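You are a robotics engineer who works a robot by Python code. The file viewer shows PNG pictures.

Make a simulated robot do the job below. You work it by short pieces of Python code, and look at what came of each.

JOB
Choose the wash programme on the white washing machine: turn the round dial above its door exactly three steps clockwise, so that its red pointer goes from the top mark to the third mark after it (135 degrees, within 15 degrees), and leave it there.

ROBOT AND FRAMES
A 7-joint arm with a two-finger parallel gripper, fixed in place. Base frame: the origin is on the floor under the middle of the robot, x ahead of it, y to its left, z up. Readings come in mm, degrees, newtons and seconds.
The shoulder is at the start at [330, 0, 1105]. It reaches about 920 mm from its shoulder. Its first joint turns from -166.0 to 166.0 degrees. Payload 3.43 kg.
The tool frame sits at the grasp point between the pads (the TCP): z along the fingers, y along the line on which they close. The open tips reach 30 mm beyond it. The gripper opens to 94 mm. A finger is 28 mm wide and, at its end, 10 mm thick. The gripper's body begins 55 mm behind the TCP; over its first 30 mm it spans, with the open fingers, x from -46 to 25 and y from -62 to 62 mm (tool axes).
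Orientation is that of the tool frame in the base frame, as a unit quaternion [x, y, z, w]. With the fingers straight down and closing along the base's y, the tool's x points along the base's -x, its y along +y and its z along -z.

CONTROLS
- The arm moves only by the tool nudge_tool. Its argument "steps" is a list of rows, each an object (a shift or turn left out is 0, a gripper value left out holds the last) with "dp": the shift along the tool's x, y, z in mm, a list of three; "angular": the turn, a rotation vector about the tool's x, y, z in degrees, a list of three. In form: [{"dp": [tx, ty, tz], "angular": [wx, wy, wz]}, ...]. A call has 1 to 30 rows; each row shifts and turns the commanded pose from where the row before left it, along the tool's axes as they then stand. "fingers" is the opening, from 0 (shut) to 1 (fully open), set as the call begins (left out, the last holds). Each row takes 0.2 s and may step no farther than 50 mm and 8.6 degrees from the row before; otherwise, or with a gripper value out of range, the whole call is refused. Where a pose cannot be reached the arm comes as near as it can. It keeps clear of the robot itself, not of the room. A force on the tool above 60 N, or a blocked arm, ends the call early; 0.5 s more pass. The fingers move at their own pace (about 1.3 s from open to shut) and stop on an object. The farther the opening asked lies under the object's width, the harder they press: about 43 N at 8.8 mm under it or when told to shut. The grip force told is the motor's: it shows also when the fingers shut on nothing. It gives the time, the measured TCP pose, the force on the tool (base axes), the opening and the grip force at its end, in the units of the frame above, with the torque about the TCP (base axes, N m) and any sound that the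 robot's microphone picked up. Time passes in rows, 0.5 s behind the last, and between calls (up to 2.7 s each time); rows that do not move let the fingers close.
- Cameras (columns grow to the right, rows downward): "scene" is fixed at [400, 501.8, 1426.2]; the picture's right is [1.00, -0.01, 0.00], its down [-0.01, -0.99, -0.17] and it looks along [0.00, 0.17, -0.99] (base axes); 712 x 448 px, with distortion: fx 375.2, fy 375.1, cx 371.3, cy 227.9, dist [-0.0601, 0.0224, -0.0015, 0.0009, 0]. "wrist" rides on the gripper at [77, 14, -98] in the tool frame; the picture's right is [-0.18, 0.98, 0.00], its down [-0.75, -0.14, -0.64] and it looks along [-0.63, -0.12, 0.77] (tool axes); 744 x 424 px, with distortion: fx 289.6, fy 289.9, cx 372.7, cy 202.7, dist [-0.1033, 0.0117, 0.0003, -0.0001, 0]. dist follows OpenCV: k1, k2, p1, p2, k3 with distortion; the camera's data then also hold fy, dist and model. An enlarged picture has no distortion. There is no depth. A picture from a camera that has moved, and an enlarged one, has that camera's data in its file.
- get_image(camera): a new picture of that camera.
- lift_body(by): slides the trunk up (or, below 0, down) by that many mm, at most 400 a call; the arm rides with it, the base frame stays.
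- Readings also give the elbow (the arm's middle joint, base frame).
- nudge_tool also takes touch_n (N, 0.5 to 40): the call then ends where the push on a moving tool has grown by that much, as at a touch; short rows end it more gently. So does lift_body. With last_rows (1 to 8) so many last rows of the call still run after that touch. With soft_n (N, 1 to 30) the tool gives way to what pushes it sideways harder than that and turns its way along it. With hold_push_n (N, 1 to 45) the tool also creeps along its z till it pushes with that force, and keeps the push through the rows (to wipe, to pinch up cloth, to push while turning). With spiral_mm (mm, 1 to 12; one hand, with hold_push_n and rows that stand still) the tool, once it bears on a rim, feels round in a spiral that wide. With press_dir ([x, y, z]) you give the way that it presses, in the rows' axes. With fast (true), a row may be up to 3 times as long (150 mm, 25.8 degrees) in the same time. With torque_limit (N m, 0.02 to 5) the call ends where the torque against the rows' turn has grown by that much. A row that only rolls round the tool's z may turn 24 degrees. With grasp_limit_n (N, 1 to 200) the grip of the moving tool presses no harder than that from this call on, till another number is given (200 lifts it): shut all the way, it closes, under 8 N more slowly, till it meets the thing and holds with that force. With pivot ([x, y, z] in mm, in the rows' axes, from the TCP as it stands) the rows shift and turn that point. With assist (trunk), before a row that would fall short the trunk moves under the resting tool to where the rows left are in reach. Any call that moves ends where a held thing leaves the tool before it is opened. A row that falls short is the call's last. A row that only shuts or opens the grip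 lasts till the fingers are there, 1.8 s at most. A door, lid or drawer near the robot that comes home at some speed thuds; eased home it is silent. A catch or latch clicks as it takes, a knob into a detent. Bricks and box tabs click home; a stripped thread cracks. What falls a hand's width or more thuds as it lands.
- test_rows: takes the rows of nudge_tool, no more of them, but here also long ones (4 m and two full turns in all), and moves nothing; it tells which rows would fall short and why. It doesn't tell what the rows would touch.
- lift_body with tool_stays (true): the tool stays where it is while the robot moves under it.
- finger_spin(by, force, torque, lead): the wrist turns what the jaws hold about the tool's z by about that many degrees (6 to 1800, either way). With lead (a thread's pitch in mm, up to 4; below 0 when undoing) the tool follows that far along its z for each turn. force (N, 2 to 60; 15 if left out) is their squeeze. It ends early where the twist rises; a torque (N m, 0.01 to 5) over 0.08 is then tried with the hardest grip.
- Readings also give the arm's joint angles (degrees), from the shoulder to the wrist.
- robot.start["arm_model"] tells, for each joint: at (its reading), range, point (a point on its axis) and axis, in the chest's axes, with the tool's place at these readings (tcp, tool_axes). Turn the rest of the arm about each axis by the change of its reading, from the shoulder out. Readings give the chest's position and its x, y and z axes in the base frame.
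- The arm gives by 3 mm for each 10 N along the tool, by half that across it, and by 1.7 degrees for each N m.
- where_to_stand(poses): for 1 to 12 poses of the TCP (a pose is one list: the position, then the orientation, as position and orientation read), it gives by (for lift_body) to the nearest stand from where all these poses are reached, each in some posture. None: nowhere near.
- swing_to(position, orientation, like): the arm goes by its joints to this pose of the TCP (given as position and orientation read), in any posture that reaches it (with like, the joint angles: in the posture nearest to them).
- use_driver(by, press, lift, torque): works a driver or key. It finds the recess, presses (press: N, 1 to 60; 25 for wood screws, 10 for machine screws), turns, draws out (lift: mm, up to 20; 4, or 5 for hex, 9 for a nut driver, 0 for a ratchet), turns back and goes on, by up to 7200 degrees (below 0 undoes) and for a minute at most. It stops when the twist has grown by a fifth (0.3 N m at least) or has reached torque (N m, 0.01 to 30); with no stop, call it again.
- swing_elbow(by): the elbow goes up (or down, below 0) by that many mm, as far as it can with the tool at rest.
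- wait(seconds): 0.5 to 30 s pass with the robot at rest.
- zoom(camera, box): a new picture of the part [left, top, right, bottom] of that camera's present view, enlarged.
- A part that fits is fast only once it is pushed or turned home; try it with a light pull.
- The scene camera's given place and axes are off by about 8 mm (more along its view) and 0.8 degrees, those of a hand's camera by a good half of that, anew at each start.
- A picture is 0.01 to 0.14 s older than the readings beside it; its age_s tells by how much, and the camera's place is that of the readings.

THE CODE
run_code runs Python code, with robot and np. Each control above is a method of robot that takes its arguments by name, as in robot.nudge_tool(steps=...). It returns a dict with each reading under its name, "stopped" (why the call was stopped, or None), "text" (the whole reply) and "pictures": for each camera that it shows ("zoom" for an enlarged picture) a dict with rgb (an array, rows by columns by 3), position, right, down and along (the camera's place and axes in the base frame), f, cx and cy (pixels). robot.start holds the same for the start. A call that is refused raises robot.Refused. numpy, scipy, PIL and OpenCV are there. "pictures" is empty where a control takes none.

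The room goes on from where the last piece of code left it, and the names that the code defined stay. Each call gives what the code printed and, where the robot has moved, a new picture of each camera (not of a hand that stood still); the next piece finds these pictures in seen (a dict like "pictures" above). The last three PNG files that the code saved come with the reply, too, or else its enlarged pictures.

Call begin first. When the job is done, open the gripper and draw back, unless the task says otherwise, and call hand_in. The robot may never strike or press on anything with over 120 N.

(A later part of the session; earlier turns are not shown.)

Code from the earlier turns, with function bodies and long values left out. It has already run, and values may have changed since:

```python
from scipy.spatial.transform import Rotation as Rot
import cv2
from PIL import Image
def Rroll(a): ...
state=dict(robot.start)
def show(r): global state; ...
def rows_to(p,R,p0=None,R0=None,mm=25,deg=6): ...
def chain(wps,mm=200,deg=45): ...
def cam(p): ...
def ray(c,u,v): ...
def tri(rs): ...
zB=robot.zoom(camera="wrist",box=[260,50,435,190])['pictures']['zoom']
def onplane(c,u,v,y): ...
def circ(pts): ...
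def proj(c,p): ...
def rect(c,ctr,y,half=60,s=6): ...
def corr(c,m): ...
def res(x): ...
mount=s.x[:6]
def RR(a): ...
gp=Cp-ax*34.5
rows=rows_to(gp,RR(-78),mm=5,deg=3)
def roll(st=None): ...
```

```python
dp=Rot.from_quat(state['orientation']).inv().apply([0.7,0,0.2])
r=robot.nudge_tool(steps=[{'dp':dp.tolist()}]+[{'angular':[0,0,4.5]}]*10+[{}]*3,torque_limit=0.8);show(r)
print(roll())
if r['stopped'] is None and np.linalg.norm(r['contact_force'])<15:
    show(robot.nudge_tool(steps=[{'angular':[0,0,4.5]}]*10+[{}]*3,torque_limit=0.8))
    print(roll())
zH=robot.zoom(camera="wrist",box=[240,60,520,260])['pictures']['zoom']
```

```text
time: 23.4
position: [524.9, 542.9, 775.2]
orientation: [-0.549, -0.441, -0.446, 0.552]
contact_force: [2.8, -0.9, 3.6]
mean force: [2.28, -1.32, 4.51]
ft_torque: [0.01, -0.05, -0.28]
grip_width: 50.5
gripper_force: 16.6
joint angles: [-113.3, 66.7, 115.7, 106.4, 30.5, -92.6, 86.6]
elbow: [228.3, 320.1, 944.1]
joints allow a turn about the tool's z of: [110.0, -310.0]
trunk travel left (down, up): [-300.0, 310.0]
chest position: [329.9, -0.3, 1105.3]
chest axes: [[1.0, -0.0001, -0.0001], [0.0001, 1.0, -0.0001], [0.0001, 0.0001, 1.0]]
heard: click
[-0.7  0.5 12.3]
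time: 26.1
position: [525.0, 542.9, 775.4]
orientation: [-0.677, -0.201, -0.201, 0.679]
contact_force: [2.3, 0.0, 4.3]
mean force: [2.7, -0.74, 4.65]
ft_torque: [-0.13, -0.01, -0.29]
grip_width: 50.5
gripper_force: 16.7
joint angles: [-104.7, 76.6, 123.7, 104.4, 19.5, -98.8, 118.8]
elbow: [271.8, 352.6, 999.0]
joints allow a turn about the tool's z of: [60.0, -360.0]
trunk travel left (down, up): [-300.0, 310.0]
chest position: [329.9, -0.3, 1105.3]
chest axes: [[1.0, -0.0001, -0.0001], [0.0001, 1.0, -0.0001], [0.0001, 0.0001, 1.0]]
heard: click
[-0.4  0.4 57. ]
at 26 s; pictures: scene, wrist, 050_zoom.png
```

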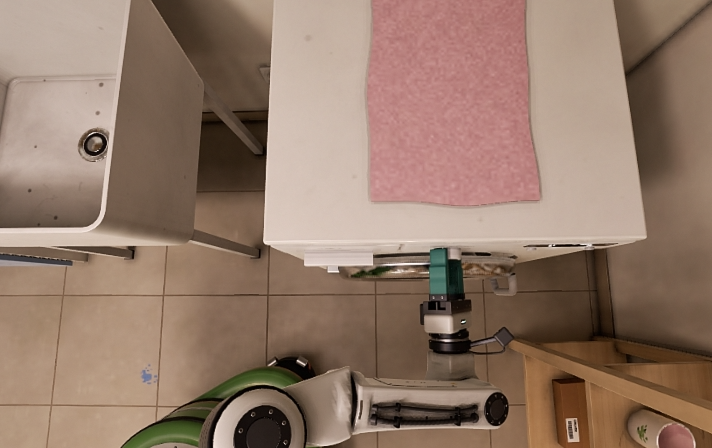

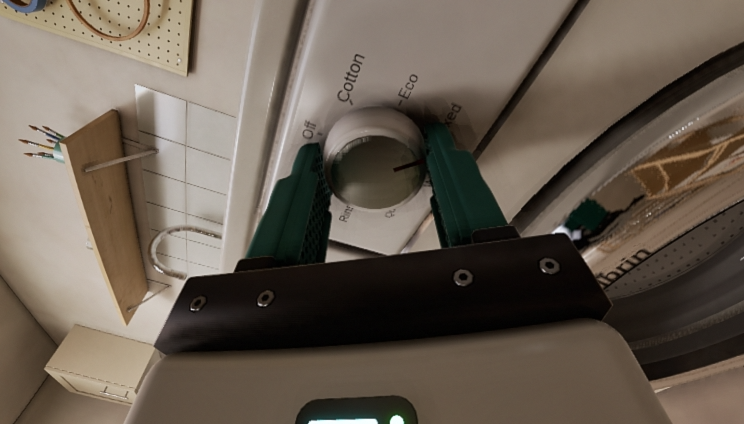

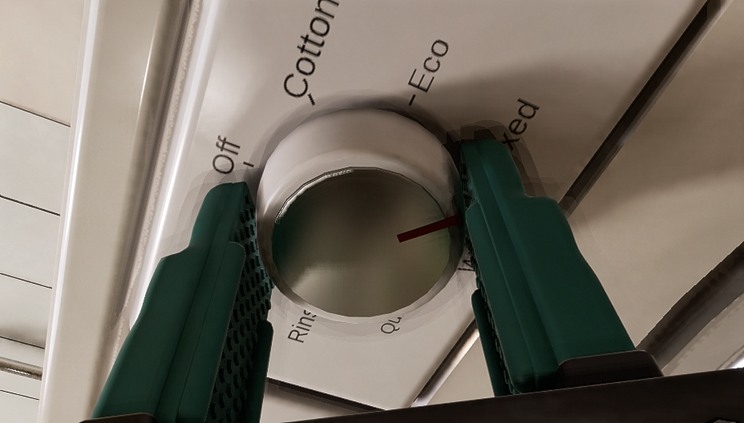

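```python
show(robot.nudge_tool(steps=[{}]*7,fingers=0.8))
if state['grip_width']>68:
    rows=[{'dp':[0,0,-10]}]*6
    t=robot.test_rows(steps=rows)['text'];print(t)
    if 'every row' in t:
        show(robot.nudge_tool(steps=rows+[{}]*2))
zI=robot.zoom(camera="wrist",box=[270,40,470,200])['pictures']['zoom']
```

```text
time: 28.9
position: [525.1, 543.0, 775.1]
orientation: [-0.677, -0.201, -0.201, 0.679]
contact_force: [0.7, -0.6, 0.3]
mean force: [0.18, -0.21, 0.37]
ft_torque: [0.01, 0.02, -0.04]
grip_width: 75.6
gripper_force: 0.2
joint angles: [-104.7, 76.6, 123.7, 104.3, 19.4, -98.8, 118.8]
elbow: [271.8, 352.6, 999.0]
joints allow a turn about the tool's z of: [60.0, -360.0]
trunk travel left (down, up): [-301.0, 309.0]
chest position: [329.9, -0.2, 1105.2]
chest axes: [[1.0, 0.0, -0.0001], [0.0, 1.0, -0.0002], [0.0001, 0.0002, 1.0]]
every row is in reach
time: 30.6
position: [525.9, 484.5, 774.8]
orientation: [-0.676, -0.205, -0.197, 0.68]
contact_force: [0.5, -1.5, 0.8]
mean force: [-0.31, -0.24, 0.36]
ft_torque: [0.06, 0.01, 0.04]
grip_width: 75.6
gripper_force: 0.1
joint angles: [-108.5, 70.7, 122.7, 113.7, 26.8, -106.3, 126.6]
elbow: [252.6, 336.4, 964.2]
joints allow a turn about the tool's z of: [70.0, -340.0]
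trunk travel left (down, up): [-301.0, 309.0]
chest position: [329.9, -0.2, 1105.4]
chest axes: [[1.0, 0.0, -0.0001], [0.0, 1.0, -0.0001], [0.0001, 0.0001, 1.0]]
at 31 s; pictures: scene, wrist, 055_zoom.png
```

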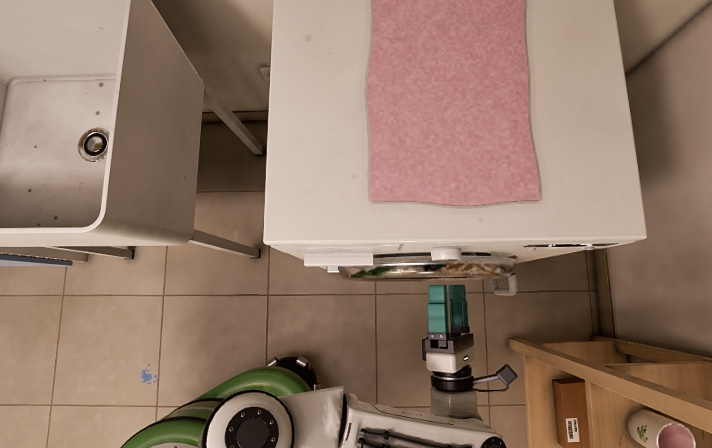

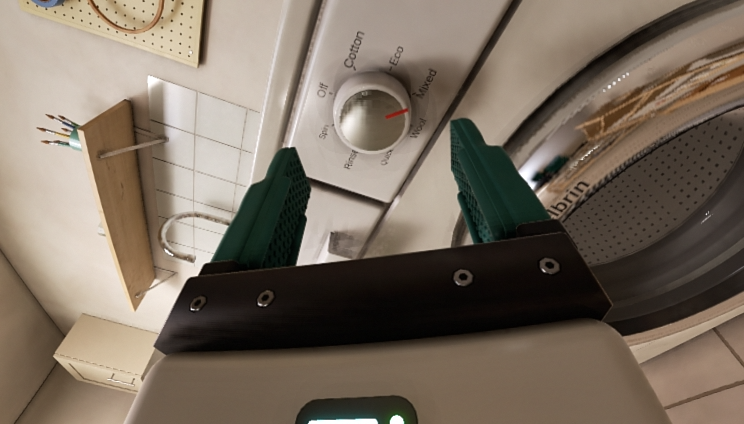

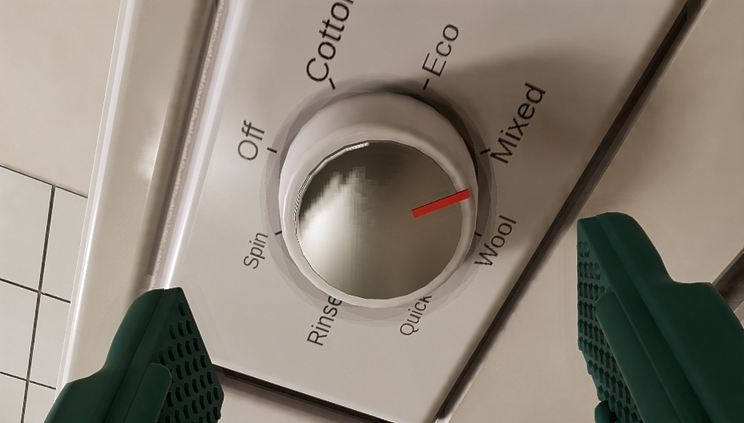

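```python
def ang(c,a,b,y):
    c=corr(c,mount);d=onplane(c,*b,y)-onplane(c,*a,y);return round(float(np.degrees(np.arctan2(d[0],d[2]))),1)
print('start',ang(zB,(407,231),(463,197),559.5),'now',ang(zI,(413,213),(469,194),559.5),'Off-Mixed etc: Spin->Mixed',ang(zI,(279,233),(486,151),580))
rows=rows_to([526,455,800],RR(20),mm=10,deg=5)
t=robot.test_rows(steps=rows)['text'];print(t)
if 'every row' in t:
    show(robot.nudge_tool(steps=rows+[{}]*2,fingers=1.0))
show(robot.wait(seconds=3))
zJ=robot.zoom(camera="wrist",box=[270,30,470,190])['pictures']['zoom']
im=np.array(zJ['rgb']).astype(int)
m=((im[...,0]>1.9*im[...,1])&(im[...,0]>1.9*im[...,2])&(im[...,0]>70)).astype('u1')
n,lab,st,ce=cv2.connectedComponentsWithStats(m)
cJ=corr(zJ,mount);u0,v0=proj(cJ,[523.6,560,775])
k=min([i for i in range(1,n) if st[i,4]>80],key=lambda i:np.hypot(ce[i][0]-u0,ce[i][1]-v0))
vv,uu=np.nonzero(lab==k);pts=np.array([onplane(cJ,u,v,559.5) for u,v in zip(uu,vv)])[:,[0,2]]
d=np.linalg.svd(pts-pts.mean(0))[2][0];d*=np.sign(d@(pts.mean(0)-[523.6,775]))
print('pointer',np.degrees(np.arctan2(d[0],d[1])))
Image.fromarray(rect(cJ,(523.6,775),580)).save('panel.png')
Image.fromarray(np.array(zJ['rgb'])).save('final.png')
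```

```text
start -0.4 now 136.8 Off-Mixed etc: Spin->Mixed 134.5
every row is in reach
time: 33.0
position: [525.1, 454.0, 800.2]
orientation: [-0.577, -0.409, -0.404, 0.58]
contact_force: [-0.6, -0.2, -0.1]
mean force: [-0.23, -0.17, 0.14]
ft_torque: [0.0, 0.02, -0.05]
grip_width: 93.8
gripper_force: 0.0
joint angles: [-123.4, 55.6, 115.2, 124.0, 41.9, -98.4, 111.2]
elbow: [193.0, 267.0, 884.3]
joints allow a turn about the tool's z of: [80.0, -310.0]
trunk travel left (down, up): [-301.0, 309.0]
chest position: [331.0, -0.7, 1104.4]
chest axes: [[1.0, 0.0, -0.0001], [0.0, 1.0, -0.0001], [0.0001, 0.0001, 1.0]]
time: 36.0
position: [525.1, 454.1, 800.2]
orientation: [-0.577, -0.409, -0.404, 0.58]
contact_force: [0.0, -0.1, -0.2]
mean force: [0.01, 0.09, -0.13]
ft_torque: [0.0, 0.03, -0.01]
grip_width: 93.8
gripper_force: 0.1
joint angles: [-123.4, 55.6, 115.2, 124.0, 41.9, -98.5, 111.3]
elbow: [193.0, 267.0, 884.3]
trunk travel left (down, up): [-301.0, 309.0]
chest position: [331.0, -0.7, 1104.4]
chest axes: [[1.0, 0.0, -0.0001], [0.0, 1.0, -0.0001], [0.0001, 0.0001, 1.0]]
pointer 135.15456206421644
at 36 s; pictures: scene, wrist, panel.png, final.png
```

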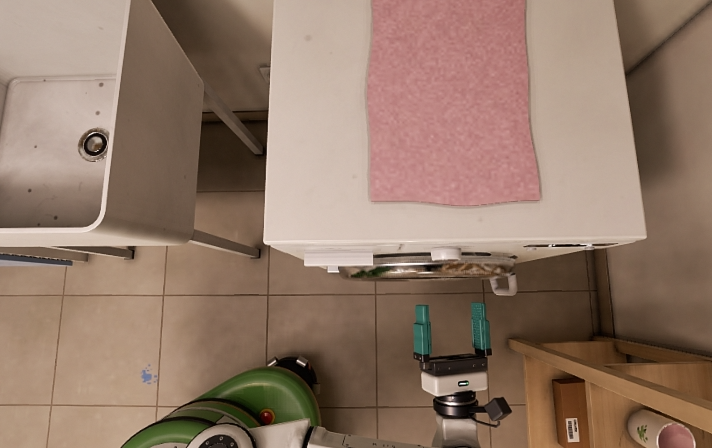

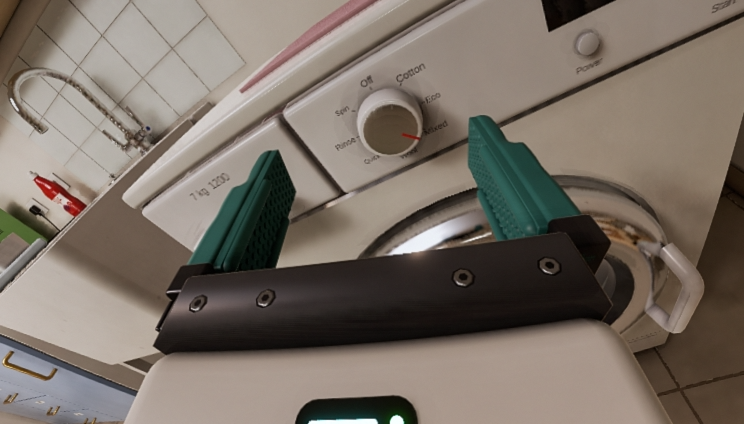

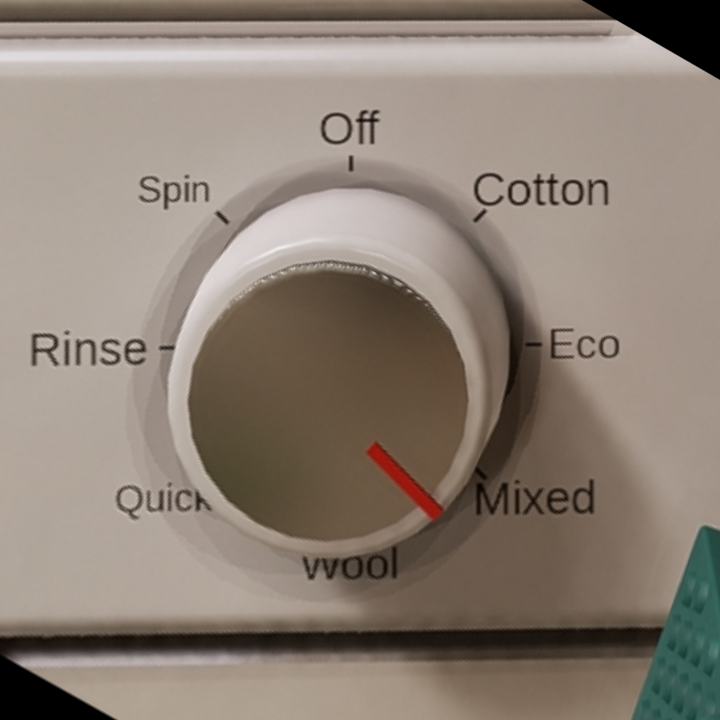

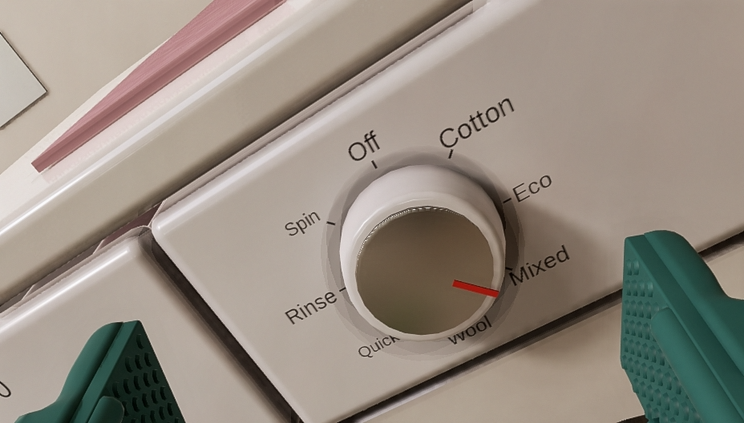

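Request:
hand_in()

```text
Handed in.
```

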